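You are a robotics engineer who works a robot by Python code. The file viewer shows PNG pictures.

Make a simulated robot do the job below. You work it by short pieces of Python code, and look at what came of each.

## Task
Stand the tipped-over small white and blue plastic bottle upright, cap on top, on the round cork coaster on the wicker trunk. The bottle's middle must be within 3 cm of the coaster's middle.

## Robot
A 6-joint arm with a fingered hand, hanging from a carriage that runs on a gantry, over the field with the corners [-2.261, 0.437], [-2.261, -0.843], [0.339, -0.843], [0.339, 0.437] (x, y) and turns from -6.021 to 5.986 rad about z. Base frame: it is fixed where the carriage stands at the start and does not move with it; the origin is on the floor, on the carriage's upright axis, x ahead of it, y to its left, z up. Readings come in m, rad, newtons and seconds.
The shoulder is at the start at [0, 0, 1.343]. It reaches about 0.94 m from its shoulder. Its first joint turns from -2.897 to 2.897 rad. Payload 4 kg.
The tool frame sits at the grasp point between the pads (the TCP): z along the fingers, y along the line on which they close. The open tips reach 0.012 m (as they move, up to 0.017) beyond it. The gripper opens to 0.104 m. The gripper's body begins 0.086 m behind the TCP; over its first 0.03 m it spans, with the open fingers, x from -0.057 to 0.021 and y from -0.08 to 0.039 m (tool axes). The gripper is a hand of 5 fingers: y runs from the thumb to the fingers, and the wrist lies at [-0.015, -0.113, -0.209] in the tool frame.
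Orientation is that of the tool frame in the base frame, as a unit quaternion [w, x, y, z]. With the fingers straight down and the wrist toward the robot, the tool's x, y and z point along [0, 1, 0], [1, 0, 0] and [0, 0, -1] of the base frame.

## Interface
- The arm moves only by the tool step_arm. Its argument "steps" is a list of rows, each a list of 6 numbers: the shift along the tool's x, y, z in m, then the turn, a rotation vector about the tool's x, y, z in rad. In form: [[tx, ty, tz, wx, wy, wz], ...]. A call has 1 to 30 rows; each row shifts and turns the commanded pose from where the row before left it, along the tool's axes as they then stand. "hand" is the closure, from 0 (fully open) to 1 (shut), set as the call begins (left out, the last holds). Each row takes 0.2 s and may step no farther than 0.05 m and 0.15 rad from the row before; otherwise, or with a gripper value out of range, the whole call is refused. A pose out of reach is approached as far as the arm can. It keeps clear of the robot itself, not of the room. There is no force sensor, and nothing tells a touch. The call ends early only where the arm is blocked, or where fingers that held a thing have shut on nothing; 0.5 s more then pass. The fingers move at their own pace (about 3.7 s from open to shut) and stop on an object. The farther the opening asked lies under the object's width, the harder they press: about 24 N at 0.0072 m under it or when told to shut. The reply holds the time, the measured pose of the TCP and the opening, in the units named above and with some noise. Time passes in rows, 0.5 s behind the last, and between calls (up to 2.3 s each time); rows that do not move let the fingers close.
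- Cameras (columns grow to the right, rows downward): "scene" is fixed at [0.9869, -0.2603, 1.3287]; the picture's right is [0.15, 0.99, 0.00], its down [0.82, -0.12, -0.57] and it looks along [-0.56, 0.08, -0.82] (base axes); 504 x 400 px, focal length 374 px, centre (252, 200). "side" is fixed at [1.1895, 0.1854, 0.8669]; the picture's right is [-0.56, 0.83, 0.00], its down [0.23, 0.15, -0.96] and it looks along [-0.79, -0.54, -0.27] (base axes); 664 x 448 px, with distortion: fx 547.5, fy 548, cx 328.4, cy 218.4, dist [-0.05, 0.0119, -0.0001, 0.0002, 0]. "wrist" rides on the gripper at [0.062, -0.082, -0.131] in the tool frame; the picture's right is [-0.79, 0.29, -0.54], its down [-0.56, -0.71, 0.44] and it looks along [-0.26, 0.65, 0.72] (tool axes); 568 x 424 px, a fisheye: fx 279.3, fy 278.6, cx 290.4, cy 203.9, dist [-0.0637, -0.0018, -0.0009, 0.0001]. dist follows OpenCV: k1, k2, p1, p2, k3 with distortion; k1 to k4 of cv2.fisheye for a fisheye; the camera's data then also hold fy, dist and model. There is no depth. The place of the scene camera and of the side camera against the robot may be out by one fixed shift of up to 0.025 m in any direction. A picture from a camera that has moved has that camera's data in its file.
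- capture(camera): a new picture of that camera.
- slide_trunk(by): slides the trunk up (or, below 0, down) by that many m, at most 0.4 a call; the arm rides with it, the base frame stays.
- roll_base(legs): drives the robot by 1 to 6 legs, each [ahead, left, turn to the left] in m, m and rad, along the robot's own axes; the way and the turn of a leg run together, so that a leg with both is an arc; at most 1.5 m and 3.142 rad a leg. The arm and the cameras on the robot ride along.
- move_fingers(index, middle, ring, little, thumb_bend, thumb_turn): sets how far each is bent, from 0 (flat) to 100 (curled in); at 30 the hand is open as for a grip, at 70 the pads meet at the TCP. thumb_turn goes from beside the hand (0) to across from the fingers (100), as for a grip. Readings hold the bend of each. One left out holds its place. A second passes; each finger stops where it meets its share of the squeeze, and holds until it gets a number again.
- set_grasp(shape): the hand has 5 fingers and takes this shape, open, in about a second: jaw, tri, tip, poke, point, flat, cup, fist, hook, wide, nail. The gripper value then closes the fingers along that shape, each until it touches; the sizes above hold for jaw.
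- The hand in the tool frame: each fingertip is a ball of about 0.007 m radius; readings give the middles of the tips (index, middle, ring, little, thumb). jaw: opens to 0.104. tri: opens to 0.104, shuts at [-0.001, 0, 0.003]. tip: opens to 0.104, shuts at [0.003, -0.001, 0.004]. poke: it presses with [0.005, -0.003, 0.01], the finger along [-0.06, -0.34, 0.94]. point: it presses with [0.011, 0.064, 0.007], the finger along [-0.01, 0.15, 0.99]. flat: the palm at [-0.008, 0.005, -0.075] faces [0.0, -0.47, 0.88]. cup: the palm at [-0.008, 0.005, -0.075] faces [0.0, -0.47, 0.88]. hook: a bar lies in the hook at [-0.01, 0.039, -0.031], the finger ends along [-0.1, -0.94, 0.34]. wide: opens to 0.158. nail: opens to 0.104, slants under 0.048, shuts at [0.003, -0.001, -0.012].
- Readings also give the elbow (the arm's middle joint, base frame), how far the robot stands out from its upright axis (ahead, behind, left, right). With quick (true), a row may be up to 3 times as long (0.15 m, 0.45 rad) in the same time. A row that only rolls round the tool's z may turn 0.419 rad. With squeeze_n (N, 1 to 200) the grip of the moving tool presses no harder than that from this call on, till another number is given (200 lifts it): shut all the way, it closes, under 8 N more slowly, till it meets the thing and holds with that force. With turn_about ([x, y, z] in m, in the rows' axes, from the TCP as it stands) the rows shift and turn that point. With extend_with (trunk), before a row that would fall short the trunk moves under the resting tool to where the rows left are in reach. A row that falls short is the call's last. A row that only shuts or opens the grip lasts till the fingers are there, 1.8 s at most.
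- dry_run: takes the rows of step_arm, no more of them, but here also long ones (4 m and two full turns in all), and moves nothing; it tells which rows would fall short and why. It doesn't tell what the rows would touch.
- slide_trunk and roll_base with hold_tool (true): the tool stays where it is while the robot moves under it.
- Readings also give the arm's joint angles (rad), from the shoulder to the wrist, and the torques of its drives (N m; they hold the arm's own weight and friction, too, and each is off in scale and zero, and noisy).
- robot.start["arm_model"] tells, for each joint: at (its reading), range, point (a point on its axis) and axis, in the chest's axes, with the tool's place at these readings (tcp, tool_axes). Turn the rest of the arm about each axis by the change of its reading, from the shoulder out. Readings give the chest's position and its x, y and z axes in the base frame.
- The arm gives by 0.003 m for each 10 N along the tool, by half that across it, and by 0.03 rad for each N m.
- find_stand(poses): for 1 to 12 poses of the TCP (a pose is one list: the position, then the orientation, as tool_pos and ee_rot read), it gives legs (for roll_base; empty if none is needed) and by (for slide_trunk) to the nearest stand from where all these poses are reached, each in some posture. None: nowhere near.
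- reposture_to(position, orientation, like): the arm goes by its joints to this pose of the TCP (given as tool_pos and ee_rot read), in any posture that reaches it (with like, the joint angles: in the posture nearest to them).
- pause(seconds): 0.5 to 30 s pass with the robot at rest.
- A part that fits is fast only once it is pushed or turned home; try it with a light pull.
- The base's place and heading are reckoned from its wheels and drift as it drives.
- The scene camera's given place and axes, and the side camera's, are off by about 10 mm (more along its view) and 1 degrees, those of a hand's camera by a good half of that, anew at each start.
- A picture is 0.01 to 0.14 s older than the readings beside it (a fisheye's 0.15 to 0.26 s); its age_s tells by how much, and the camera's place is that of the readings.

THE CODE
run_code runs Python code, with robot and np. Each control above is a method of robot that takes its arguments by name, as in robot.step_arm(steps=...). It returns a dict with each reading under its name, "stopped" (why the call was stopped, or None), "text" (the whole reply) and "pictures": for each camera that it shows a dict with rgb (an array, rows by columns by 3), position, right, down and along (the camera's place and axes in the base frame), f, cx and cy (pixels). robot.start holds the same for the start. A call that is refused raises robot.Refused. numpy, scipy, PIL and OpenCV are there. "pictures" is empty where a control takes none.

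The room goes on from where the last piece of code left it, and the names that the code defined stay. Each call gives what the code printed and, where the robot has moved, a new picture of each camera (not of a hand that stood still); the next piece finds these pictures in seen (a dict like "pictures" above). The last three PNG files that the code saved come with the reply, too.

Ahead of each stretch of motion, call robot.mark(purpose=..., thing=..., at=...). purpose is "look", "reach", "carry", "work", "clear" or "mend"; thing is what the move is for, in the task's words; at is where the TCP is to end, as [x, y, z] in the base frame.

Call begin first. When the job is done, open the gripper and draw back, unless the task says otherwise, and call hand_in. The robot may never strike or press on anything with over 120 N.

Request:
begin()

```text
The code runs in /workdir/runs/start0.
time: 0.0
tool_pos: [0.4075, -0.2497, 0.8298]
ee_rot: [0.0, 0.707, 0.707, 0.0]
grip_width: 0.1034
shape: jaw
bend: [30.0, 30.0, 30.0, 30.0, 30.0, 98.0]
fingertips: [[0.011, 0.0581, 0.003], [-0.0109, 0.0597, 0.0037], [-0.0315, 0.0592, -0.0002], [-0.0547, 0.0557, -0.0175], [0.0003, -0.0595, 0.0019]]
joint angles: [0.929, 0.258, 0.0, 1.648, -1.412, -1.061, 0.571]
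joint torques: [0.67, 16.7, -0.89, 5.33, 0.47, 0.98, -0.14]
elbow: [0.0789, -0.1051, 0.9898]
trunk travel left (down, up): [-0.293, 0.305]
robot x, y, heading: [-0.0039, 0.0012, -0.002]
stands out: [0.484, 0.099, 0.099, 0.362]
chest position: [0.0001, -0.0004, 1.3435]
chest axes: [[1.0, 0.0, 0.0], [0.0, 1.0, 0.0], [0.0, 0.0, 1.0]]
at 0 s; pictures: scene, wrist, side
```

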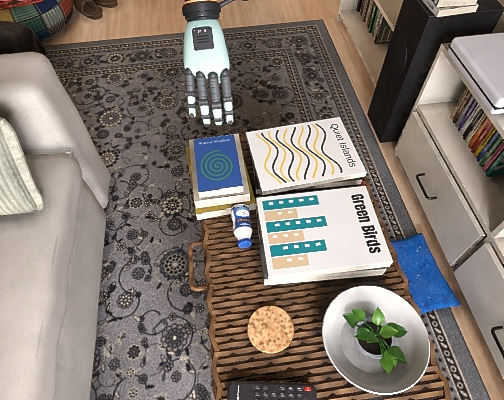

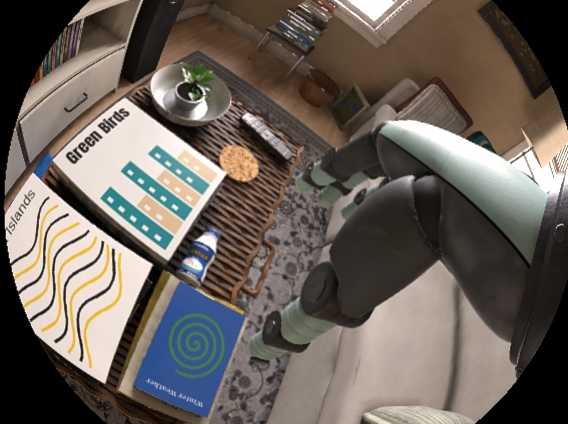

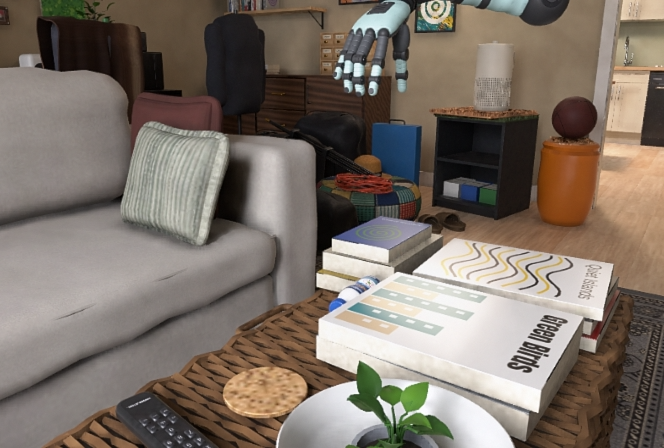

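```python
import cv2, json
from PIL import Image
S=robot.start
print({k:(v if k not in('pictures','text') else None) for k,v in S.items()})
for c,p in S['pictures'].items():
    print(c,{k:v for k,v in p.items() if k!='rgb'},p['rgb'].shape)
def crop(p,x0,y0,x1,y1,s,name):
    im=Image.fromarray(p['rgb'][y0:y1,x0:x1]).resize(((x1-x0)*s,(y1-y0)*s),Image.BICUBIC); im.save(name)
P=S['pictures']
crop(P['scene'],180,170,310,370,6,'a.png')
crop(P['wrist'],140,120,300,320,6,'b.png')
crop(P['side'],200,200,460,430,4,'c.png')
```

```text
{'stopped': None, 'text': None, 'time': 0.0, 'tool_pos': [0.4075, -0.2497, 0.8298], 'ee_rot': [0.0, 0.707, 0.707, 0.0], 'grip_width': 0.1034, 'shape': 'jaw', 'bend': [30.0, 30.0, 30.0, 30.0, 30.0, 98.0], 'fingertips': [[0.011, 0.0581, 0.003], [-0.0109, 0.0597, 0.0037], [-0.0315, 0.0592, -0.0002], [-0.0547, 0.0557, -0.0175], [0.0003, -0.0595, 0.0019]], 'joint angles': [0.929, 0.258, 0.0, 1.648, -1.412, -1.061, 0.571], 'joint torques': [0.67, 16.7, -0.89, 5.33, 0.47, 0.98, -0.14], 'elbow': [0.0789, -0.1051, 0.9898], 'trunk travel left (down, up)': [-0.293, 0.305], 'robot x, y, heading': [-0.0039, 0.0012, -0.002], 'stands out': [0.484, 0.099, 0.099, 0.362], 'chest position': [0.0001, -0.0004, 1.3435], 'chest axes': [[1.0, 0.0, 0.0], [0.0, 1.0, 0.0], [0.0, 0.0, 1.0]], 'pictures': None, 'arm_model': {'at': [0.92852, 0.25883, 0.0, 1.64742, -1.41145, -1.06081, 0.57037], 'range': [[-2.86234, 2.86234], [-1.15192, 2.16421], [0.0, 0.0], [0.03491, 2.56563], [-1.46608, 1.46608], [-2.00713, 2.00713], [-3.00197, 3.00197]], 'point': [[0.0, 0.0, 0.1028], [0.0, 0.0, 0.0], [0.0173, -0.0231, -0.109], [0.0794, -0.1061, -0.3538], [0.2259, -0.3019, -0.3082], [0.2947, -0.2651, -0.3041], [0.3368, -0.2651, -0.3601]], 'axis': [[0.0, 0.0, -1.0], [-0.8008, -0.599, 0.0], [0.0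, 0.0, 0.0], [-0.8008, -0.599, 0.0], [0.1972, -0.2636, -0.9443], [0.4313, -0.8416, 0.325], [0.6018, 0.0001, -0.7986]], 'slides': [False, False, False, False, False, False, False], 'tcp': [0.4081, -0.2501, -0.5134], 'tool_axes': [[-0.0001, 1.0, 0.0], [1.0, 0.0001, 0.0], [0.0, 0.0, -1.0]]}}
scene {'position': array([ 0.9869, -0.2603,  1.3287]), 'right': array([0.1496, 0.9887, 0.    ]), 'down': array([ 0.8154, -0.1234, -0.5655]), 'along': array([-0.5592,  0.0846, -0.8247]), 'f': 373.9, 'cx': 252.0, 'cy': 200.0, 'age_s': 0.09} (400, 504, 3)
wrist {'position': array([ 0.3258, -0.1884,  0.9613]), 'right': array([ 0.2885, -0.7879,  0.5439]), 'down': array([-0.7056, -0.559 , -0.4355]), 'along': array([ 0.6473, -0.2581, -0.7173]), 'f': 279.3, 'cx': 290.4, 'cy': 203.9, 'fy': 278.6, 'dist': array([-0.0637, -0.0018, -0.0009,  0.0001]), 'model': 'fisheye', 'age_s': 0.189} (424, 568, 3)
side {'position': array([1.1895, 0.1854, 0.8669]), 'right': array([-0.5636,  0.826 ,  0.    ]), 'down': array([ 0.225 ,  0.1535, -0.9622]), 'along': array([-0.7948, -0.5423, -0.2723]), 'f': 547.5, 'cx': 328.4, 'cy': 218.4, 'fy': 548.0, 'dist': array([-0.05  ,  0.0119, -0.0001,  0.0002,  0.    ]), 'model': 'radial', 'age_s': 0.097} (448, 664, 3)
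at 0 s; pictures: a.png, b.png, c.png
```

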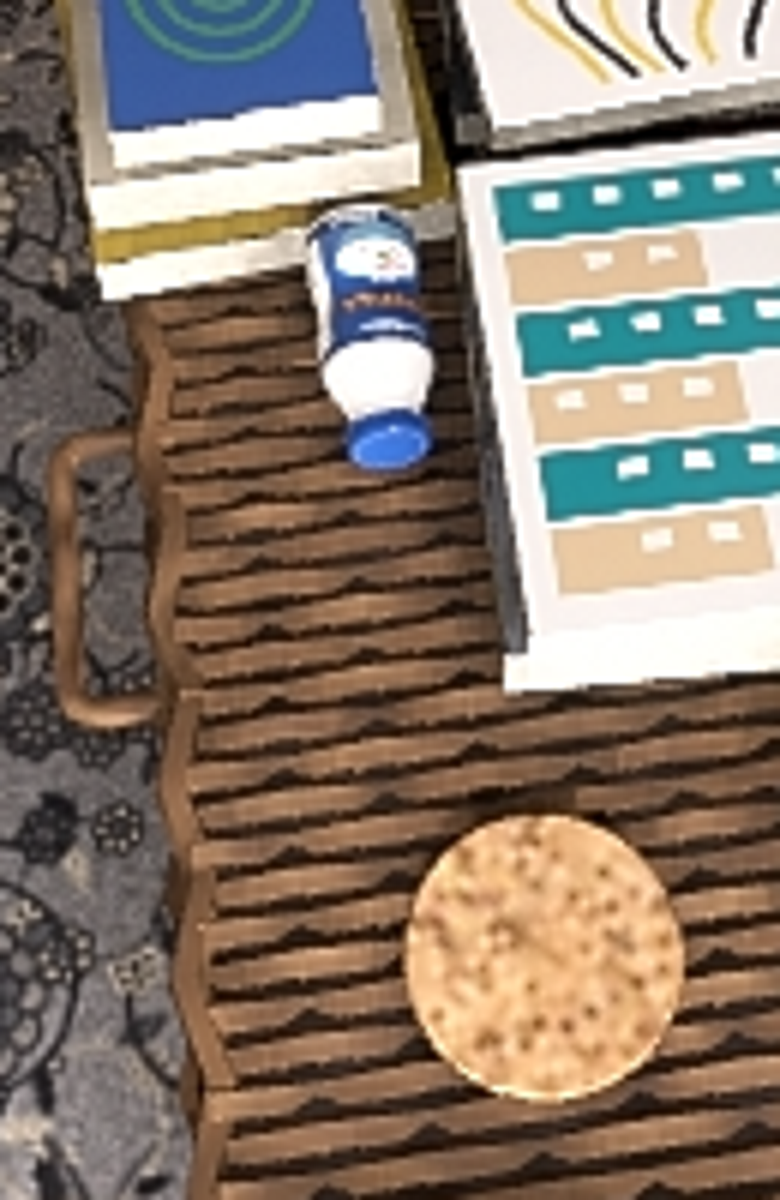

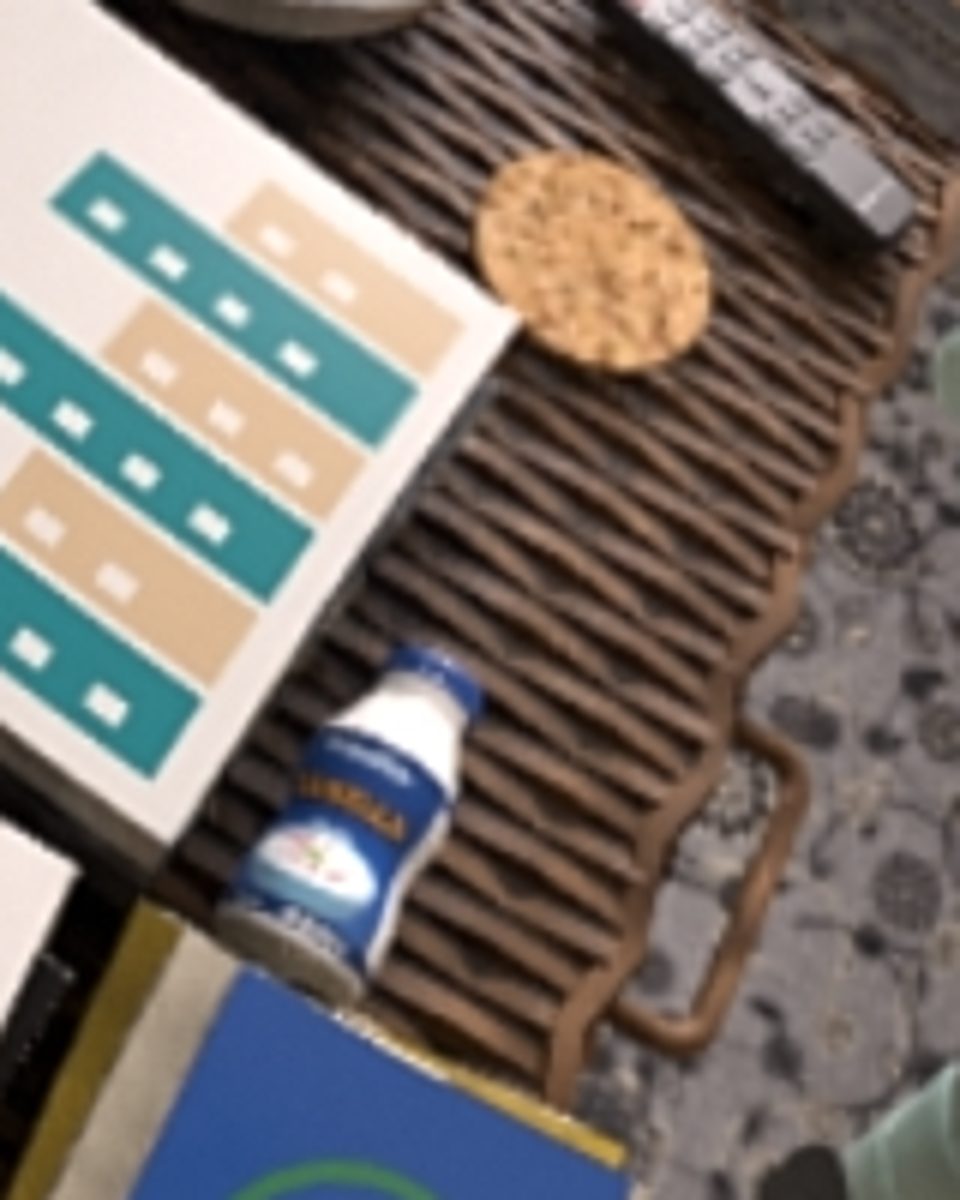

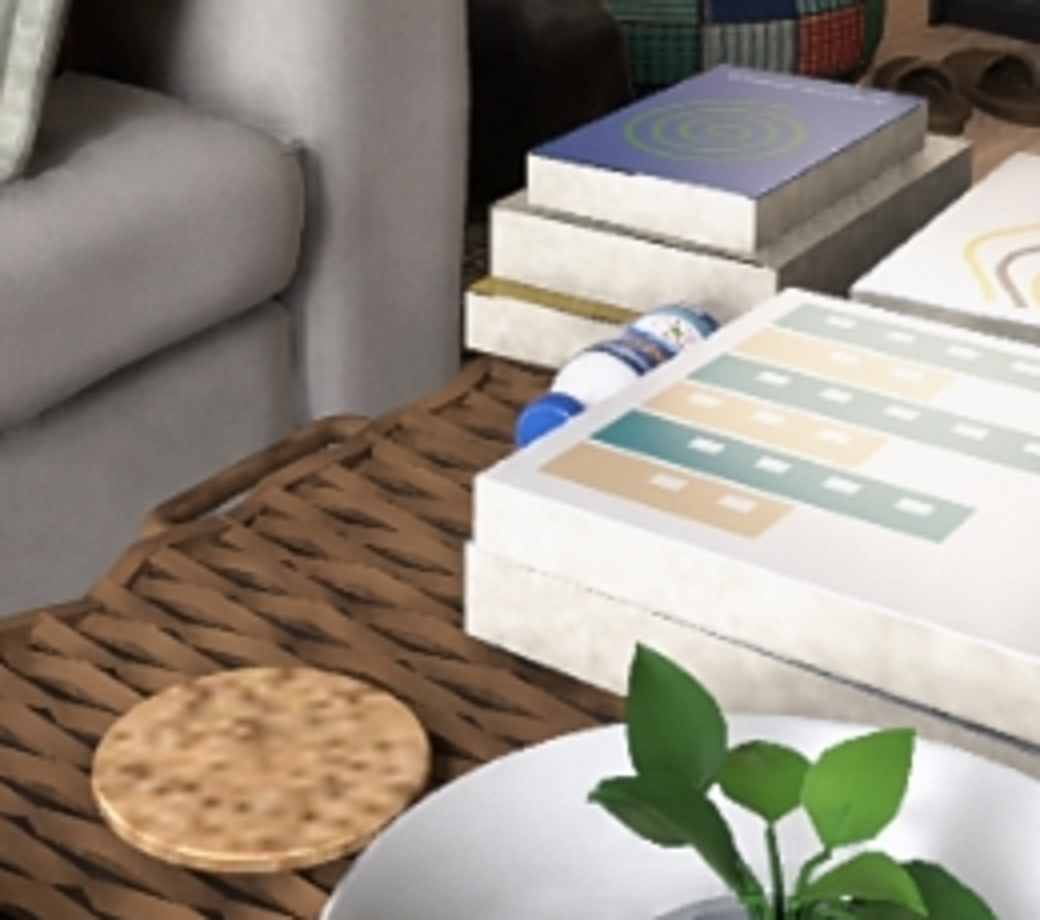

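```python
def gridcrop(p,x0,y0,x1,y1,s,name,step=10,pts=None):
    rgb=p['rgb'] if isinstance(p,dict) else p
    im=cv2.resize(np.ascontiguousarray(rgb[y0:y1,x0:x1]),None,fx=s,fy=s,interpolation=cv2.INTER_CUBIC)
    if step:
        for x in range((x0//step+1)*step,x1,step):
            X=int((x-x0+0.5)*s); cv2.line(im,(X,0),(X,8),(255,0,0),1); cv2.putText(im,str(x),(X-12,20),0,0.35,(255,0,0),1)
        for y in range((y0//step+1)*step,y1,step):
            Y=int((y-y0+0.5)*s); cv2.line(im,(0,Y),(8,Y),(255,0,0),1); cv2.putText(im,str(y),(10,Y+4),0,0.35,(255,0,0),1)
    if pts is not None:
        for u,v in pts:
            cv2.circle(im,(int(round((u-x0+0.5)*s)),int(round((v-y0+0.5)*s))),2,(255,0,255),-1)
    Image.fromarray(im).save(name)
gridcrop(P['scene'],170,60,410,300,5,'a.png')
gridcrop(P['wrist'],0,80,290,424,4,'b.png')
gridcrop(P['side'],300,0,640,448,3,'c.png',20)
```

```text
at 0 s; pictures: a.png, b.png, c.png
```

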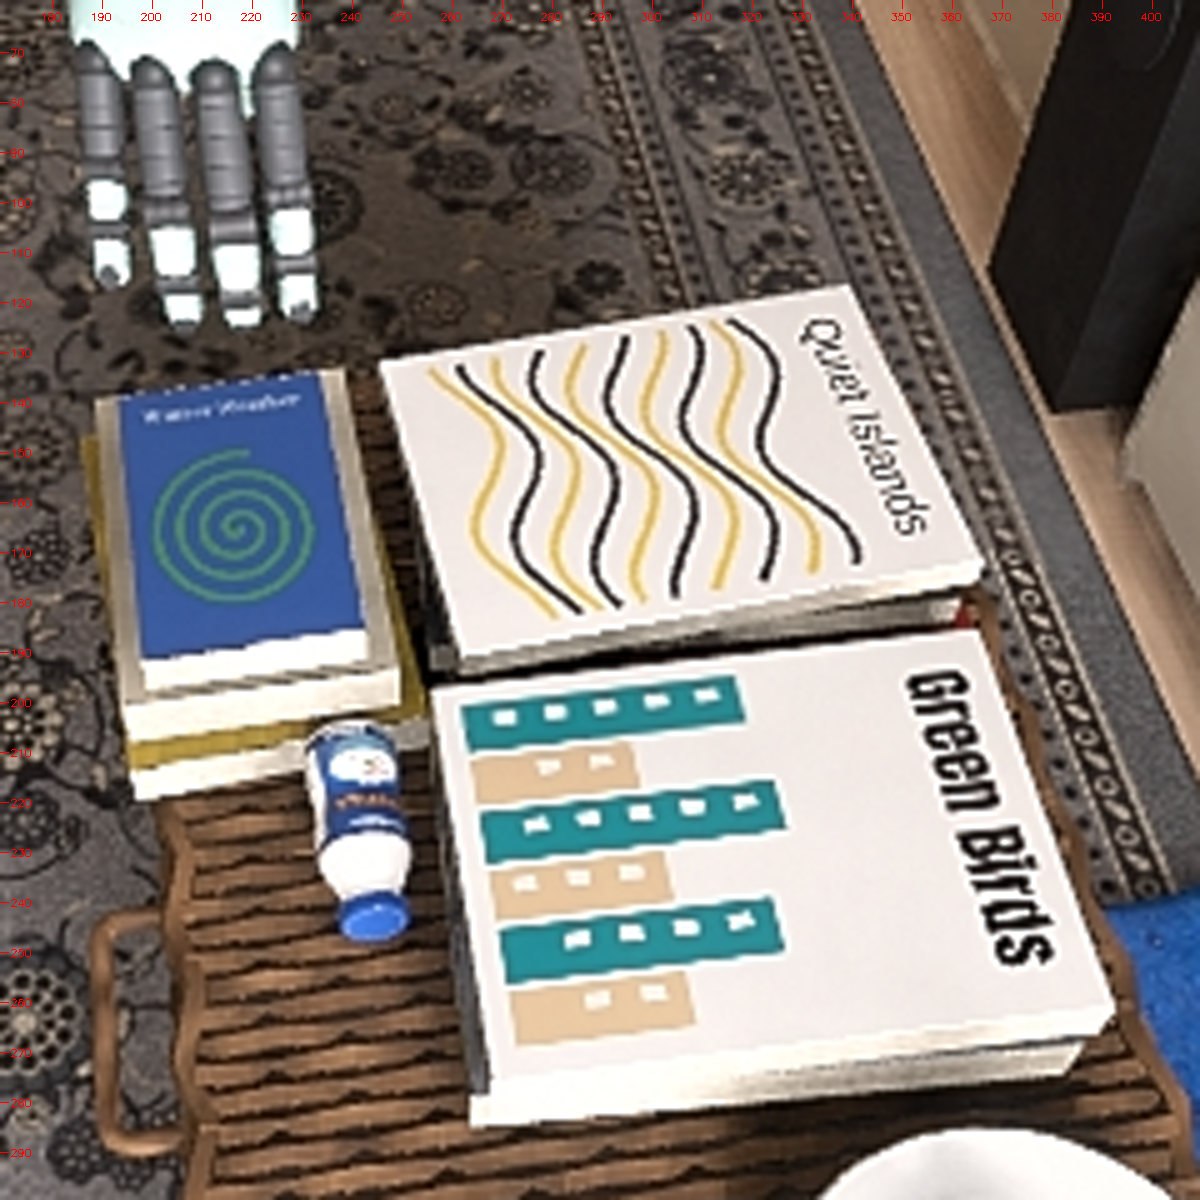

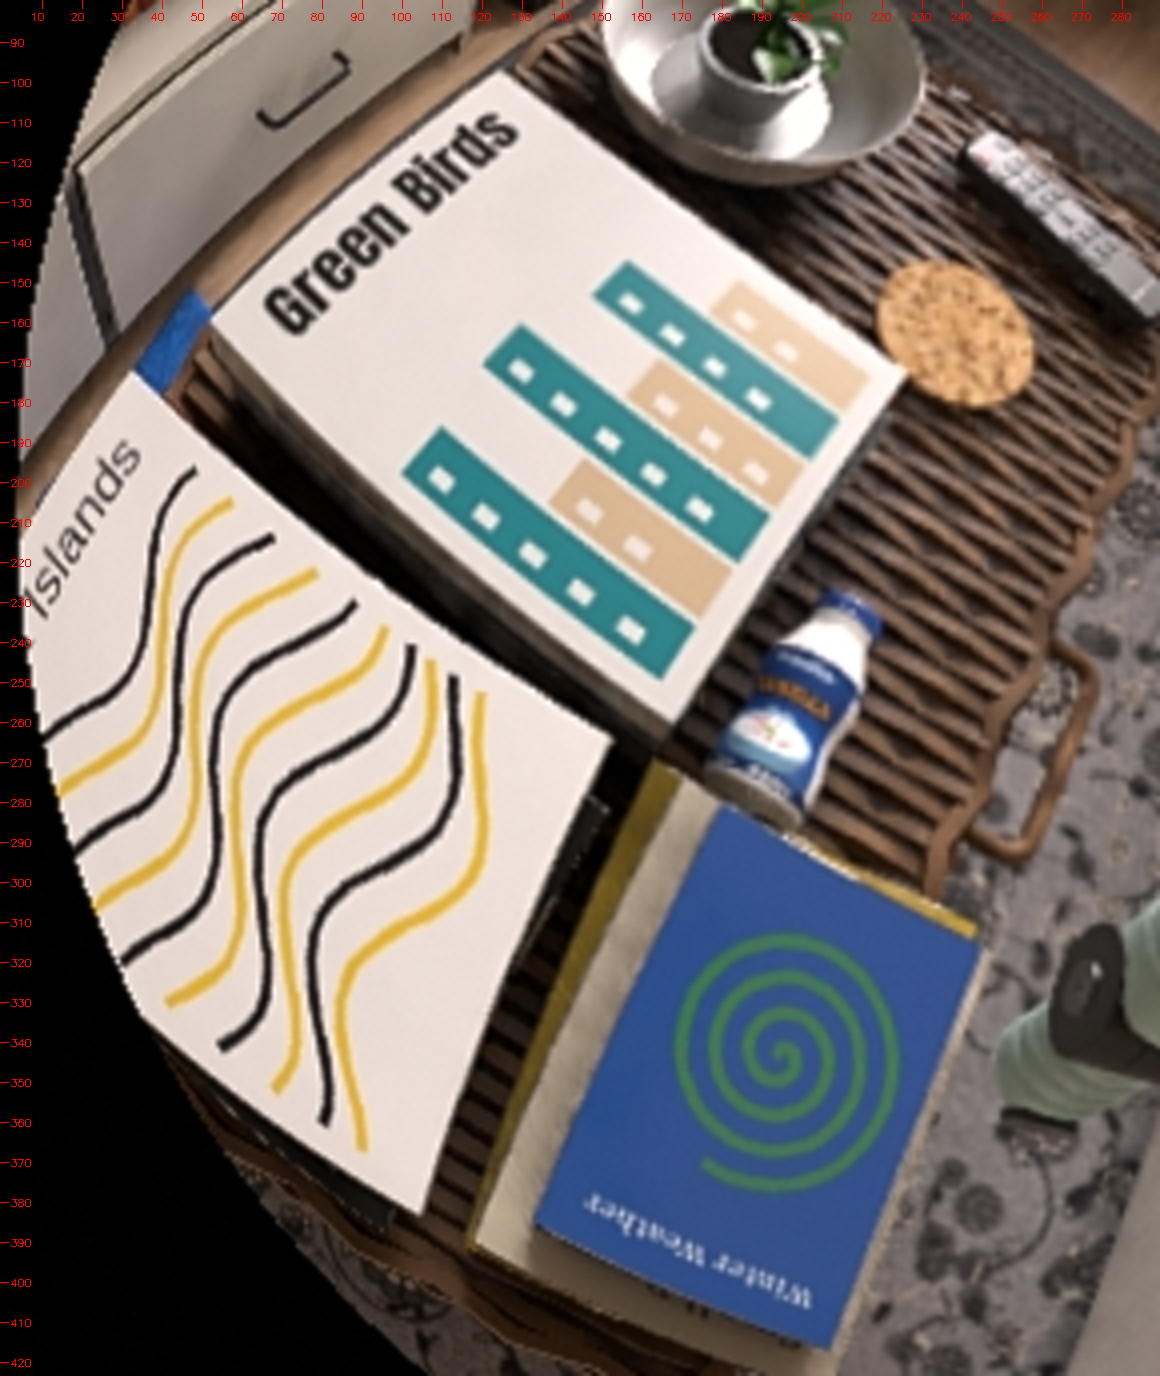

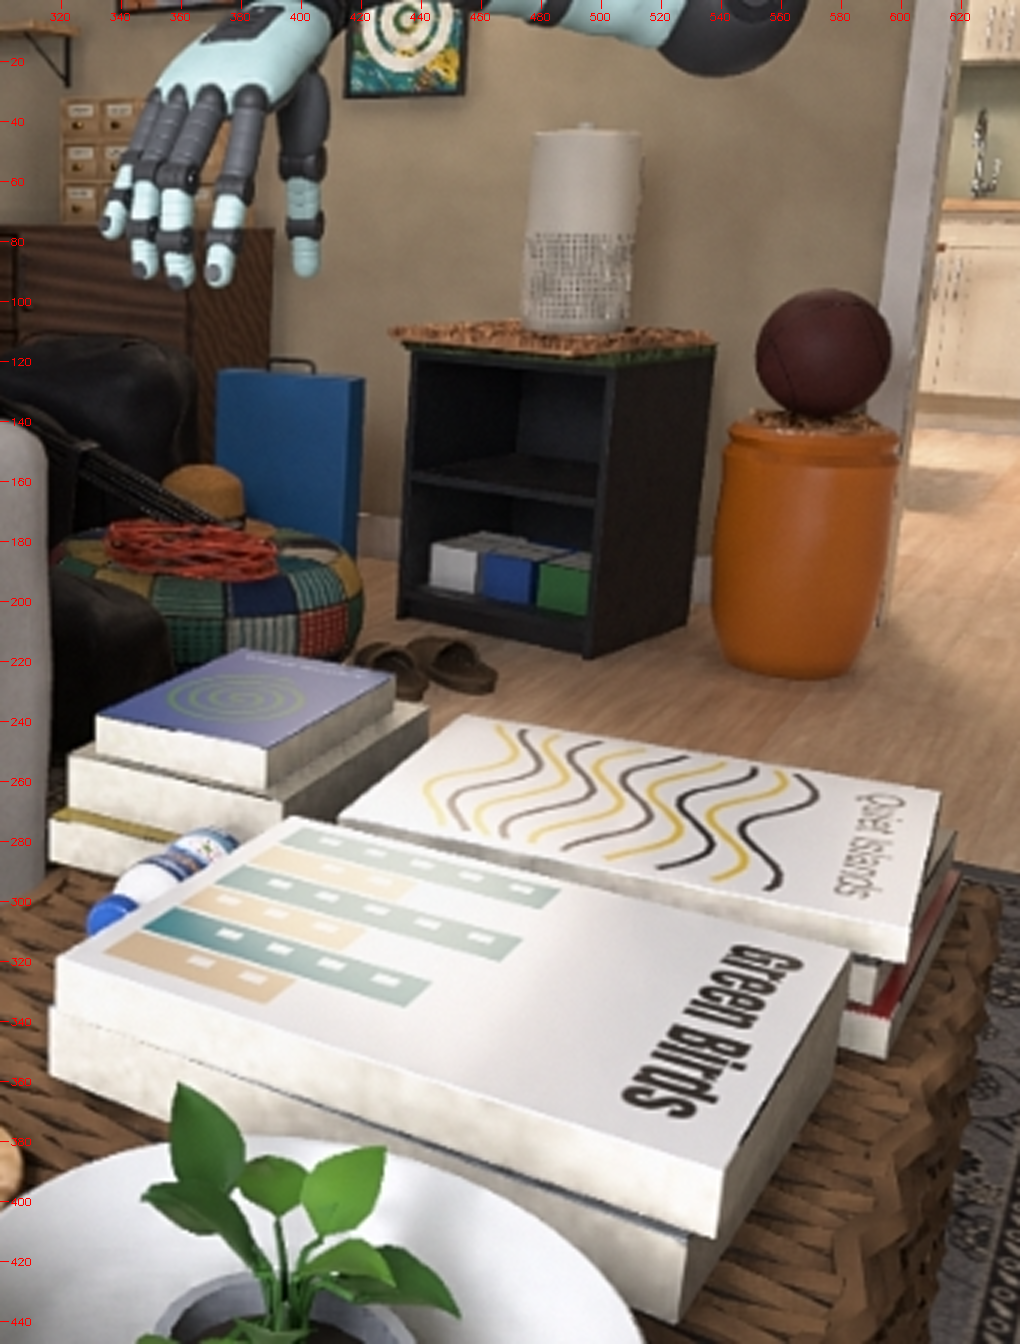

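```python
from scipy.spatial.transform import Rotation as Rot
from scipy.optimize import least_squares
np.set_printoptions(precision=4,suppress=True,linewidth=150)
def camR(p):
    M=np.array([p['right'],p['down'],p['along']]).T
    U,_,Vt=np.linalg.svd(M); return U@Vt
def mk(p,d=np.zeros(6)):
    R=camR(p)
    return dict(R=R@Rot.from_rotvec(d[3:]).as_matrix(),t=np.array(p['position'])+R@d[:3],f=p['f'],fy=p.get('fy',p['f']),cx=p['cx'],cy=p['cy'],dist=p.get('dist'),model=p.get('model'),rgb=p['rgb'])
def proj(c,X):
    X=np.atleast_2d(X); Y=(X-c['t'])@c['R']
    if c['model']=='fisheye':
        r=np.hypot(Y[:,0],Y[:,1]); th=np.arctan2(r,Y[:,2]); k=c['dist']
        td=th*(1+k[0]*th**2+k[1]*th**4+k[2]*th**6+k[3]*th**8); x=Y[:,0]/r*td; y=Y[:,1]/r*td
    else:
        x=Y[:,0]/Y[:,2]; y=Y[:,1]/Y[:,2]
        if c['model']:
            k=c['dist']; r2=x*x+y*y; g=1+k[0]*r2+k[1]*r2**2+k[4]*r2**3
            x,y=x*g+2*k[2]*x*y+k[3]*(r2+2*x*x), y*g+k[2]*(r2+2*y*y)+2*k[3]*x*y
    return np.stack([c['f']*x+c['cx'],c['fy']*y+c['cy']],1)
def ray(c,uv):
    K=np.array([[c['f'],0,c['cx']],[0,c['fy'],c['cy']],[0,0,1]]); q=np.array(uv,float).reshape(1,1,2)
    if c['model']=='fisheye': n=cv2.fisheye.undistortPoints(q,K,np.array(c['dist'])).ravel()
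    else: n=cv2.undistortPoints(q,K,None if c['dist'] is None else np.array(c['dist'])).ravel()
    d=c['R']@np.array([n[0],n[1],1]); return d/np.linalg.norm(d)
def onz(c,uv,z):
    d=ray(c,uv); return c['t']+d*(z-c['t'][2])/d[2]
def tri(obs):
    A=np.zeros((3,3));b=np.zeros(3)
    for c,uv in obs:
        d=ray(c,uv);M=np.eye(3)-np.outer(d,d);A+=M;b+=M@c['t']
    return np.linalg.solve(A,b)
def un(x0,y0,s): return lambda X,Y:np.array([x0+X/s-0.5,y0+Y/s-0.5])
us,uw,ud=un(170,60,5),un(0,80,4),un(300,0,3)
raw={'GBnl':((432,688),(673,724),(291,816)),'GBfl':(None,(908,372),(57,958)),'GBnr':((977,630),(211,317),(851,951)),'GBfr':((1114,1005),(503,68),(722,1171)),
'B1':((118,394),(832,1350),(243,648)),'B2':((319,376),(535,1224),(394,674)),'B3':((366,628),(722,806),(266,750)),'B4':((140,660),(980,942),(97,714)),'sp':((236,527),(783,1055),(235,698)),
'Q1':((381,361),(422,1215),(461,714)),'Q2':((848,286),None,(940,792)),'Q3':((984,563),(134,372),(909,932)),'Q4':((461,657),(613,739),(339,818))}
for n,(a,b,c) in {'r1':([(504,717),(555,711),(605,706),(656,700),(707,694)],[(631,630),(581,592),(533,554),(486,516),(441,479)],[(330,843),(376,854),(423,865),(472,877),(521,889)]),
 'r3':([(537,825),(588,818),(641,812),(693,807),(746,801)],[(700,510),(654,475),(608,440),(564,405),(521,370)],[(279,889),(326,901),(377,914),(428,927),(481,940)]),
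 'r5':([(578,940),(632,933),(686,927),(741,920)],[(759,399),(715,367),(673,335),(631,303)],[(229,935),(279,949),(331,964),(385,979)])}.items():
    for i in range(len(a)): raw[n+str(i)]=(a[i],b[i],c[i])
OBS={k:{n:f(*o) for n,f,o in zip(('scene','wrist','side'),(us,uw,ud),v) if o} for k,v in raw.items()}
OBS['coaster']={'scene':un(180,170,6)(545,954),'wrist':un(140,120,6)(593,259),'side':un(200,200,4)(261,762)}
def Rq(q): return Rot.from_quat([q[1],q[2],q[3],q[0]]).as_matrix()
tips0=np.array(S['tool_pos'])+np.array(S['fingertips'])@Rq(S['ee_rot']).T
FT=[('scene',0,us(298,305)),('scene',1,us(243,312)),('scene',2,us(184,310)),('scene',3,us(112,272)),('side',0,ud(220,272)),('side',1,ud(180,274)),('side',2,ud(146,266)),('side',3,ud(113,225)),('side',4,ud(306,263))]
C0={n:mk(P[n]) for n in P}
for n,i,uv in FT: print(n,i,uv,proj(C0[n],tips0[i]))
names=list(OBS); cn=['scene','wrist','side']
X0=np.array([tri([(C0[n],uv) for n,uv in OBS[k].items()]) for k in names])
def res(v):
    sh=v[18:21]
    C={n:mk(P[n],v[6*i:6*i+6]) for i,n in enumerate(cn)}
    C['scene']['t']+=sh; C['side']['t']+=sh
    X=v[21:].reshape(-1,3); r=[]
    for k,x in zip(names,X):
        for n,uv in OBS[k].items(): r+=list((proj(C[n],x)[0]-uv)/0.4)
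    for n,i,uv in FT: r+=list((proj(C[n],tips0[i])[0]-uv)/1.0)
    for i,n in enumerate(cn):
        s=0.55 if n=='wrist' else 1
        r+=list(v[6*i:6*i+3]/(s*np.array([.006,.006,.01])))+list(v[6*i+3:6*i+6]/(s*0.012))
    r+=list(sh/0.012)
    res.C=C
    return np.array(r)
sol=least_squares(res,np.r_[np.zeros(21),X0.ravel()],loss='soft_l1'); res(sol.x); C=res.C
print(sol.x[:21].reshape(-1,3),np.sqrt(np.mean(sol.fun**2)))
W=dict(zip(names,sol.x[21:].reshape(-1,3)))
for k,x0 in zip(names,X0): print(k,W[k],x0)
print(proj(C['wrist'],tips0))
```

```text
scene 0 [229.1 120.5] [[222.0616 123.9243]]
scene 1 [218.1 121.9] [[210.6137 126.025 ]]
scene 2 [206.3 121.5] [[199.424  125.4926]]
scene 3 [191.9 113.9] [[185.5445 118.6157]]
side 0 [372.8333  90.1667] [[366.9846  91.629 ]]
side 1 [359.5     90.8333] [[353.9475  91.729 ]]
side 2 [348.1667  88.1667] [[342.717   88.7405]]
side 3 [337.1667  74.5   ] [[331.471   76.9126]]
side 4 [401.5     87.1667] [[397.0341  88.0142]]
[[ 0.0008 -0.0007  0.0063]
 [-0.0009 -0.0136 -0.0022]
 [-0.0024  0.0035 -0.0028]
 [ 0.0027  0.0007  0.0023]
 [-0.0034  0.0004 -0.0008]
 [ 0.0053  0.0051 -0.0167]
 [ 0.0018 -0.0055 -0.0069]] 0.5650680040753351
GBnl [ 0.4556 -0.1876  0.548 ] [ 0.4576 -0.1803  0.553 ]
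GBfl [ 0.6665 -0.1911  0.5472] [ 0.6656 -0.1905  0.5507]
GBnr [0.4627 0.0919 0.5509] [0.4664 0.1003 0.5528]
GBfr [0.6722 0.0878 0.5501] [0.6763 0.095  0.5538]
B1 [ 0.2555 -0.331   0.5738] [ 0.26   -0.3212  0.5811]
B2 [ 0.2538 -0.2208  0.5739] [ 0.2578 -0.2126  0.5778]
B3 [ 0.4311 -0.2174  0.5721] [ 0.4331 -0.2097  0.5775]
B4 [ 0.4349 -0.3267  0.5726] [ 0.4362 -0.3191  0.5792]
sp [ 0.3592 -0.2753  0.5737] [ 0.3619 -0.2674  0.5802]
Q1 [ 0.2259 -0.1846  0.5476] [ 0.2293 -0.1761  0.5515]
Q2 [0.2095 0.0948 0.5506] [0.2147 0.1076 0.5545]
Q3 [0.4181 0.1094 0.5475] [0.422  0.1183 0.5488]
Q4 [ 0.4366 -0.1697  0.5452] [ 0.4389 -0.1624  0.55  ]
r10 [ 0.4781 -0.1541  0.548 ] [ 0.4801 -0.1471  0.5526]
r11 [ 0.4785 -0.1287  0.5484] [ 0.4808 -0.1216  0.5527]
r12 [ 0.4791 -0.1034  0.5489] [ 0.4816 -0.0963  0.5527]
r13 [ 0.4796 -0.0777  0.5491] [ 0.4822 -0.0706  0.5527]
r14 [ 0.48   -0.0525  0.5495] [ 0.4828 -0.0451  0.5528]
r30 [ 0.5413 -0.1497  0.5462] [ 0.5429 -0.1426  0.5511]
r31 [ 0.5417 -0.1248  0.5468] [ 0.5434 -0.1178  0.5515]
r32 [ 0.5419 -0.0989  0.5471] [ 0.544  -0.0919  0.5514]
r33 [ 0.5425 -0.0736  0.5476] [ 0.545  -0.0665  0.5516]
r34 [ 0.5431 -0.048   0.5484] [ 0.5459 -0.0407  0.5521]
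r50 [ 0.6038 -0.1419  0.5478] [ 0.6055 -0.135   0.5525]
r51 [ 0.604  -0.1167  0.5482] [ 0.6059 -0.1098  0.5526]
r52 [ 0.6045 -0.0915  0.5485] [ 0.6068 -0.0846  0.5526]
r53 [ 0.605  -0.0661  0.5491] [ 0.6075 -0.059   0.553 ]
coaster [ 0.7617 -0.2013  0.4881] [ 0.7628 -0.1953  0.4931]
[[302.8633 183.4847]
 [325.3436 199.2799]
 [348.1821 212.4566]
 [383.7854 222.7611]
 [260.2885 345.5205]]
at 0 s; pictures: none, as the robot has not moved
```

```python
def avg(cam,n=6):
    ps=[robot.capture(camera=cam)['pictures'][cam] for _ in range(n)]
    p=dict(ps[0]); p['rgb']=np.mean([q['rgb'].astype(float) for q in ps],0).round().astype(np.uint8)
    for k in('position','right','down','along'): p[k]=np.mean([q[k] for q in ps],0)
    return p
A0={c:avg(c,3) for c in cn}
gridcrop(A0['scene'],215,190,275,260,16,'a.png',5)
gridcrop(A0['wrist'],160,215,235,295,14,'b.png',5)
gridcrop(A0['side'],310,260,400,330,12,'c.png',5)
```

```text
at 0 s; pictures: a.png, b.png, c.png
```

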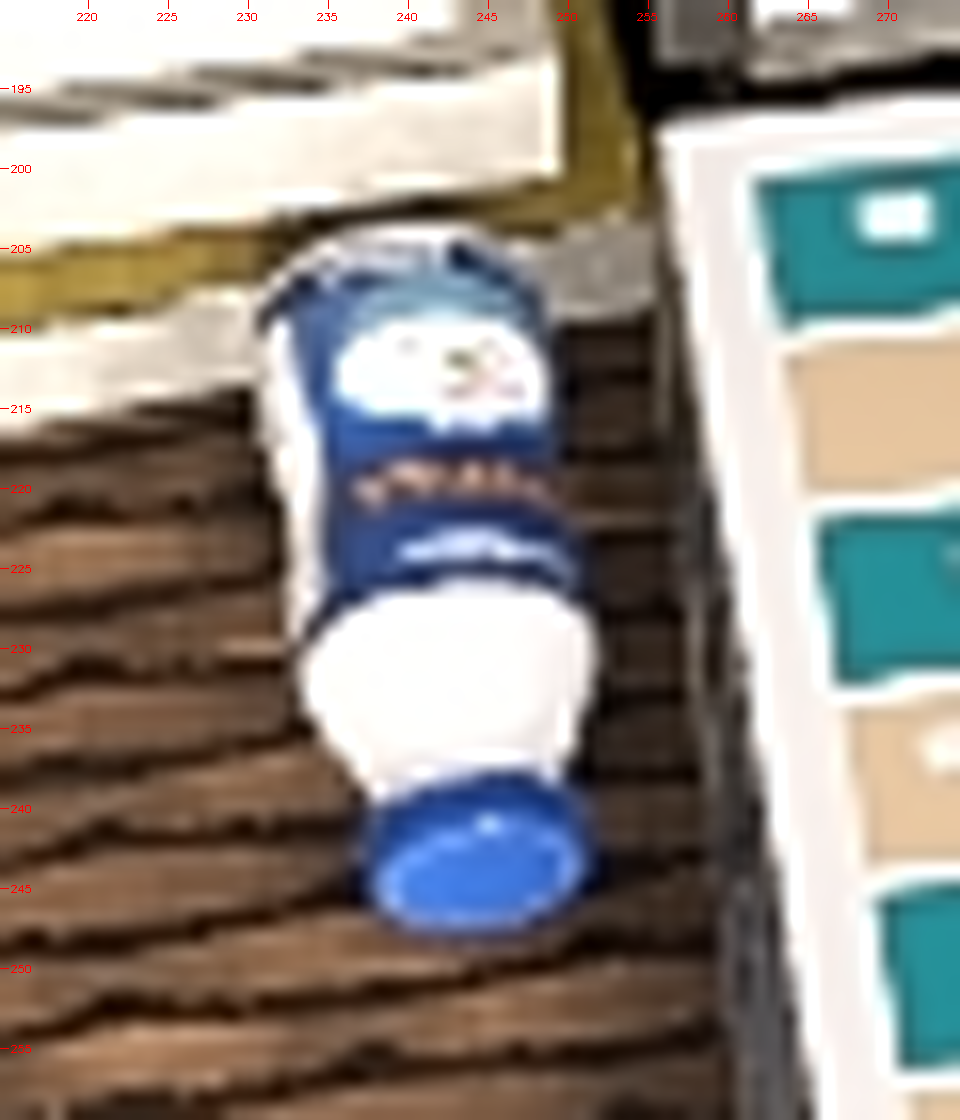

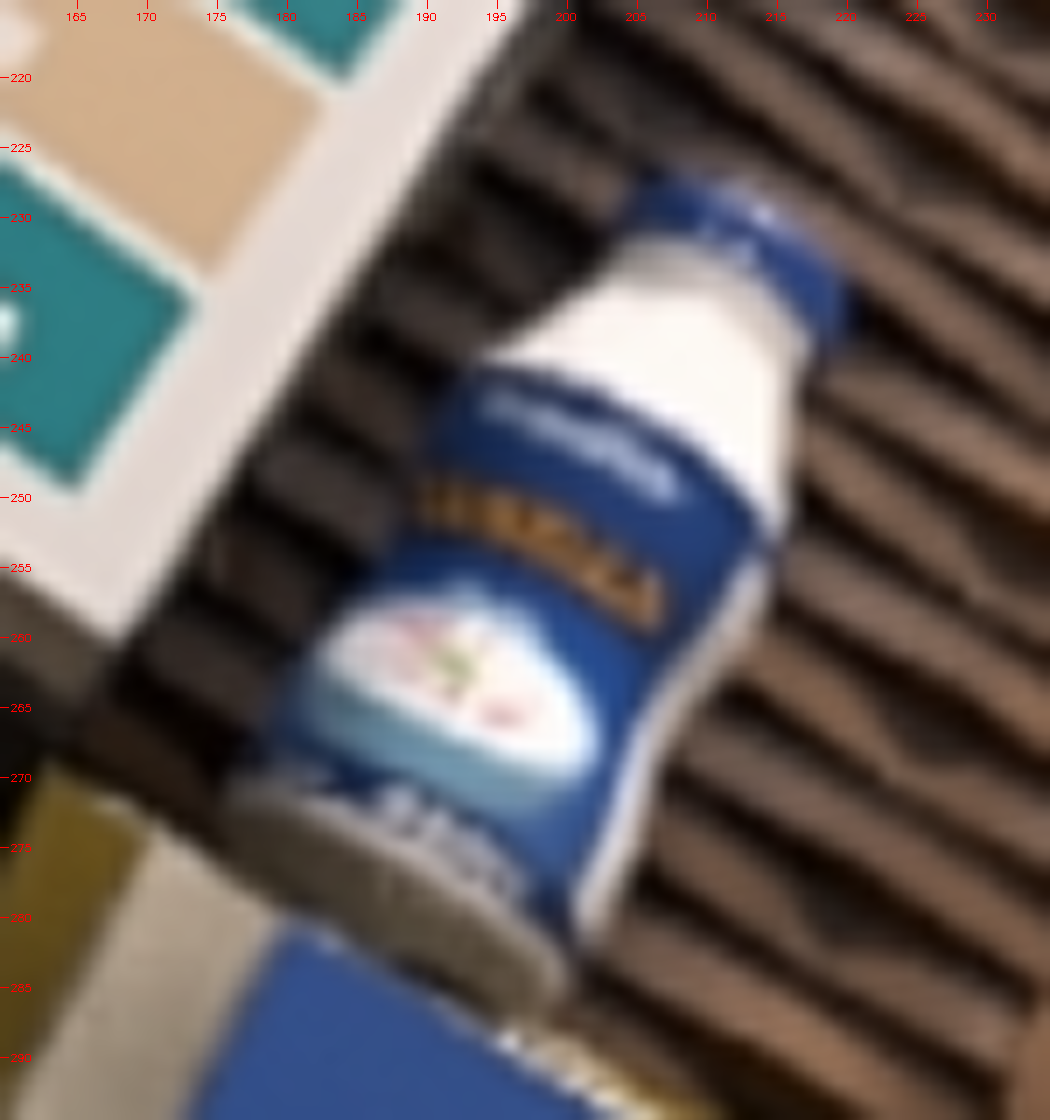

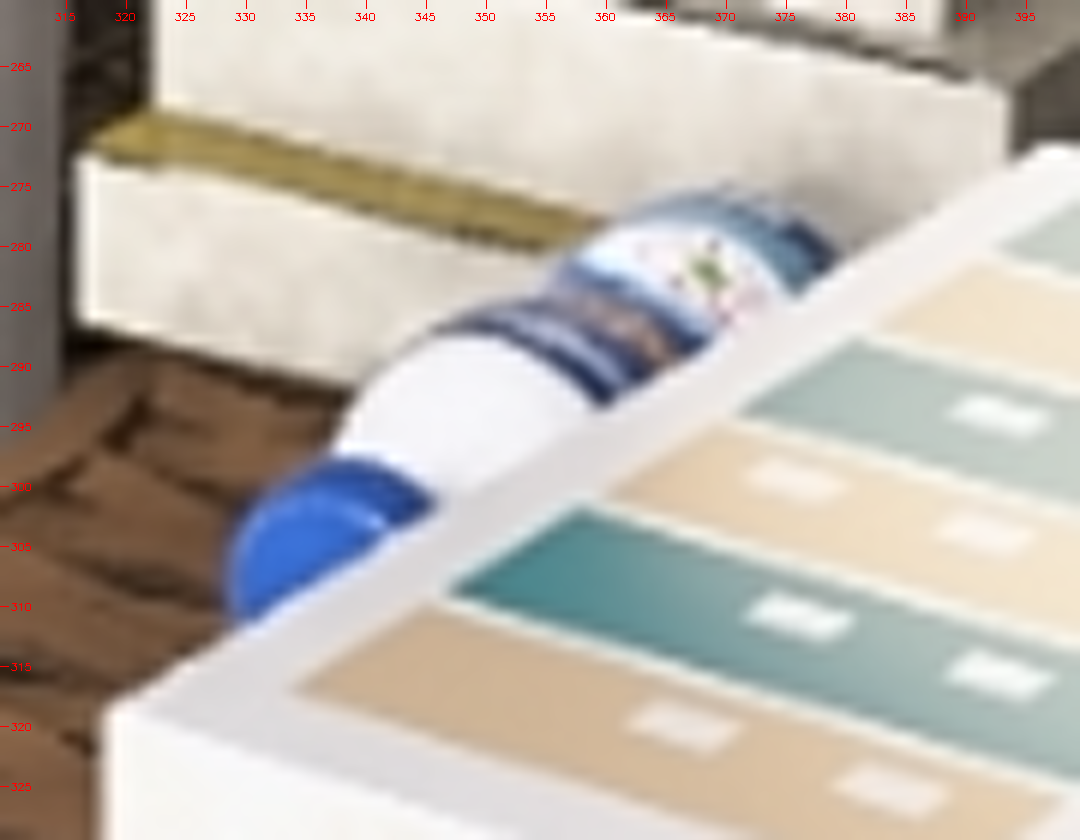

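```python
s_,w_,d_=un(215,190,16),un(160,215,14),un(310,260,12)
print('leaf',tri([(C['scene'],s_(460,360)),(C['wrist'],w_(455,670)),(C['side'],d_(709,270))]))
print('captop',tri([(C['scene'],s_(478,880)),(C['side'],d_(312,575))]))
# yellow book corners
print('yel L top',tri([(C['scene'],us(129,770)),(C['side'],d_(78,152))]))
print('yel L bot',tri([(C['scene'],us(134,800)),(C['side'],d_(78,322))]))
print('yel R top',tri([(C['scene'],s_(655,212)),(C['wrist'],w_(50,762))]))
print('mid R top',tri([(C['scene'],s_(556,55)),(C['wrist'],w_(155,825)),(C['side'],d_(1010,90))]))
print('GB low fl top',tri([(C['scene'],us(470,1094)),(C['side'],ud(49,1007))]),'bot',tri([(C['scene'],us(472,1127)),(C['side'],ud(50,1072))]))
for z in (0.504,):
  for nm,f,pairs in (('scene',s_,[((254,330),(548,300)),((280,500),(556,460)),((298,670),(600,640)),((362,850),(598,830))]),('wrist',w_,[((222,805),(578,985)),((385,560),(675,735)),((465,370),(785,555)),((625,195),(858,320))])):
    for a,b in pairs:
        a=onz(C[nm],f(*a),z);b=onz(C[nm],f(*b),z);print(nm,(a+b)/2,np.linalg.norm(a-b))
for n,f,pts in(('scene',un(180,170,6),[(405,960),(685,950),(540,812),(548,1095)]),):
    print([onz(C[n],f(*p),0.488) for p in pts])
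print('bowl',[onz(C['scene'],uv,0.55) for uv in[(322,335),(431,350),(368,285),(385,394)]])
print('remote',[onz(C['scene'],uv,0.50) for uv in[(229,381),(313,383)]])
```

```text
leaf [ 0.4824 -0.2233  0.5298]
captop [ 0.5651 -0.2315  0.5143]
yel L top [ 0.4573 -0.344   0.511 ]
yel L bot [ 0.4576 -0.3446  0.4838]
yel R top [ 0.4492 -0.1877  0.5138]
mid R top [ 0.44   -0.2015  0.5478]
GB low fl top [ 0.6587 -0.2001  0.5179] bot [ 0.6615 -0.1985  0.487 ]
scene [ 0.4565 -0.2304  0.504 ] 0.04786316338087302
scene [ 0.4879 -0.2315  0.504 ] 0.04437639027937356
scene [ 0.5204 -0.2307  0.504 ] 0.04733917919301014
scene [ 0.5533 -0.2301  0.504 ] 0.03621624069272097
wrist [ 0.4621 -0.2328  0.504 ] 0.049008574536082324
wrist [ 0.5    -0.2325  0.504 ] 0.04267807260237865
wrist [ 0.5292 -0.2318  0.504 ] 0.0479077346041864
wrist [ 0.564  -0.2319  0.504 ] 0.035541110670029345
[array([ 0.7577, -0.2517,  0.488 ]), array([ 0.7687, -0.1507,  0.488 ]), array([ 0.711 , -0.1943,  0.488 ]), array([ 0.8108, -0.2083,  0.488 ])]
bowl [array([ 0.8066, -0.1063,  0.55  ]), array([0.8644, 0.0958, 0.55  ]), array([0.7191, 0.0166, 0.55  ]), array([ 0.9253, -0.0182,  0.55  ])]
remote [array([ 0.8554, -0.3006,  0.5   ]), array([ 0.8826, -0.1362,  0.5   ])]
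at 0 s; pictures: none, as the robot has not moved
```

```python
prof=[(0.0,0.022),(0.005,0.0238),(0.038,0.021),(0.064,0.0238),(0.093,0.0155),(0.096,0.0175),(0.108,0.0175)]
def bottle_pts(b,a,prof=prof,n=36):
    a=np.array(a,float);a/=np.linalg.norm(a);u=np.cross(a,[0.1,1,0.05]);u/=np.linalg.norm(u);v=np.cross(a,u)
    th=np.linspace(0,2*np.pi,n,endpoint=False)
    return np.concatenate([np.array(b)+s*a+r*(np.outer(np.cos(th),u)+np.outer(np.sin(th),v)) for s,r in prof])
B=bottle_pts([0.460,-0.231,0.509],[1,0,0])
gridcrop(A0['scene'],215,190,275,260,14,'a.png',5,proj(C['scene'],B))
gridcrop(A0['wrist'],160,215,235,295,12,'b.png',5,proj(C['wrist'],B))
gridcrop(A0['side'],310,260,400,330,10,'c.png',5,proj(C['side'],B))
AM=S['arm_model']; q0=np.array(AM['at']); rng=np.array(AM['range']); pts=np.array(AM['point']); axs=np.array(AM['axis']); J=[0,1,3,4,5,6]
def fk(q,chest=np.array([0,0,1.3435]),full=False):
    R=np.eye(3);t=np.zeros(3);L=[]
    for j in J:
        L.append(R@pts[j]+t+chest)
        Rj=Rot.from_rotvec(axs[j]/np.linalg.norm(axs[j])*(q[j]-q0[j])).as_matrix()
        t=t+R@(pts[j]-Rj@pts[j]);R=R@Rj
    p=R@np.array(AM['tcp'])+t+chest; Rt=R@np.array(AM['tool_axes']).T
    return (p,Rt,np.array(L)) if full else (p,Rt)
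def ik(p,R,qi,chest):
    def f(x):
        q=np.zeros(7);q[J]=x;a,b=fk(q,chest)
        return np.r_[a-p,0.3*Rot.from_matrix(b@R.T).as_rotvec()]
    s=least_squares(f,np.clip(qi[J],rng[J,0]+1e-4,rng[J,1]-1e-4),bounds=(rng[J,0],rng[J,1]),max_nfev=60)
    q=np.zeros(7);q[J]=s.x;return q,np.linalg.norm(s.fun)
print(fk(q0,full=True))
D=np.radians
R0=np.diag([1.,-1,-1])
def Rg(t,r,yaw=0): return Rot.from_euler('z',D(yaw)).as_matrix()@Rot.from_euler('x',D(r)).as_matrix()@Rot.from_euler('y',D(t)).as_matrix()@R0
def Rp(t,phi): return Rot.from_euler('z',D(phi)).as_matrix()@Rot.from_euler('y',D(t-90)).as_matrix()@R0
def quat(R):
    q=Rot.from_matrix(R).as_quat();return [q[3],q[0],q[1],q[2]]
pg=np.array([0.515,-0.231,0.509]);pp=np.array([0.762,-0.201,0.545])
for t in (15,25):
  for phi in (0,30,60):
    print(t,phi,robot.find_stand(poses=[list(pg)+quat(Rg(t,20)),list(pg+[0,0,.1])+quat(Rg(t,20)),list(pp)+quat(Rp(t,phi))])['text'])
```

```text
(array([ 0.4081, -0.2501,  0.8301]), array([[-0.0001,  1.    ,  0.    ],
       [ 1.    ,  0.0001,  0.    ],
       [ 0.    ,  0.    , -1.    ]]), array([[ 0.    ,  0.    ,  1.4463],
       [ 0.    ,  0.    ,  1.3435],
       [ 0.0794, -0.1061,  0.9897],
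       [ 0.2259, -0.3019,  1.0353],
       [ 0.2947, -0.2651,  1.0394],
       [ 0.3368, -0.2651,  0.9834]]))
15 0 legs: [[0.3388, 0.15, 0.0]]
by: -0.2
15 30 legs: None
by: None
15 60 legs: None
by: None
25 0 legs: None
by: None
25 30 legs: None
by: None
25 60 legs: None
by: None
at 0 s; pictures: scene, wrist, side, a.png, b.png, c.png
```

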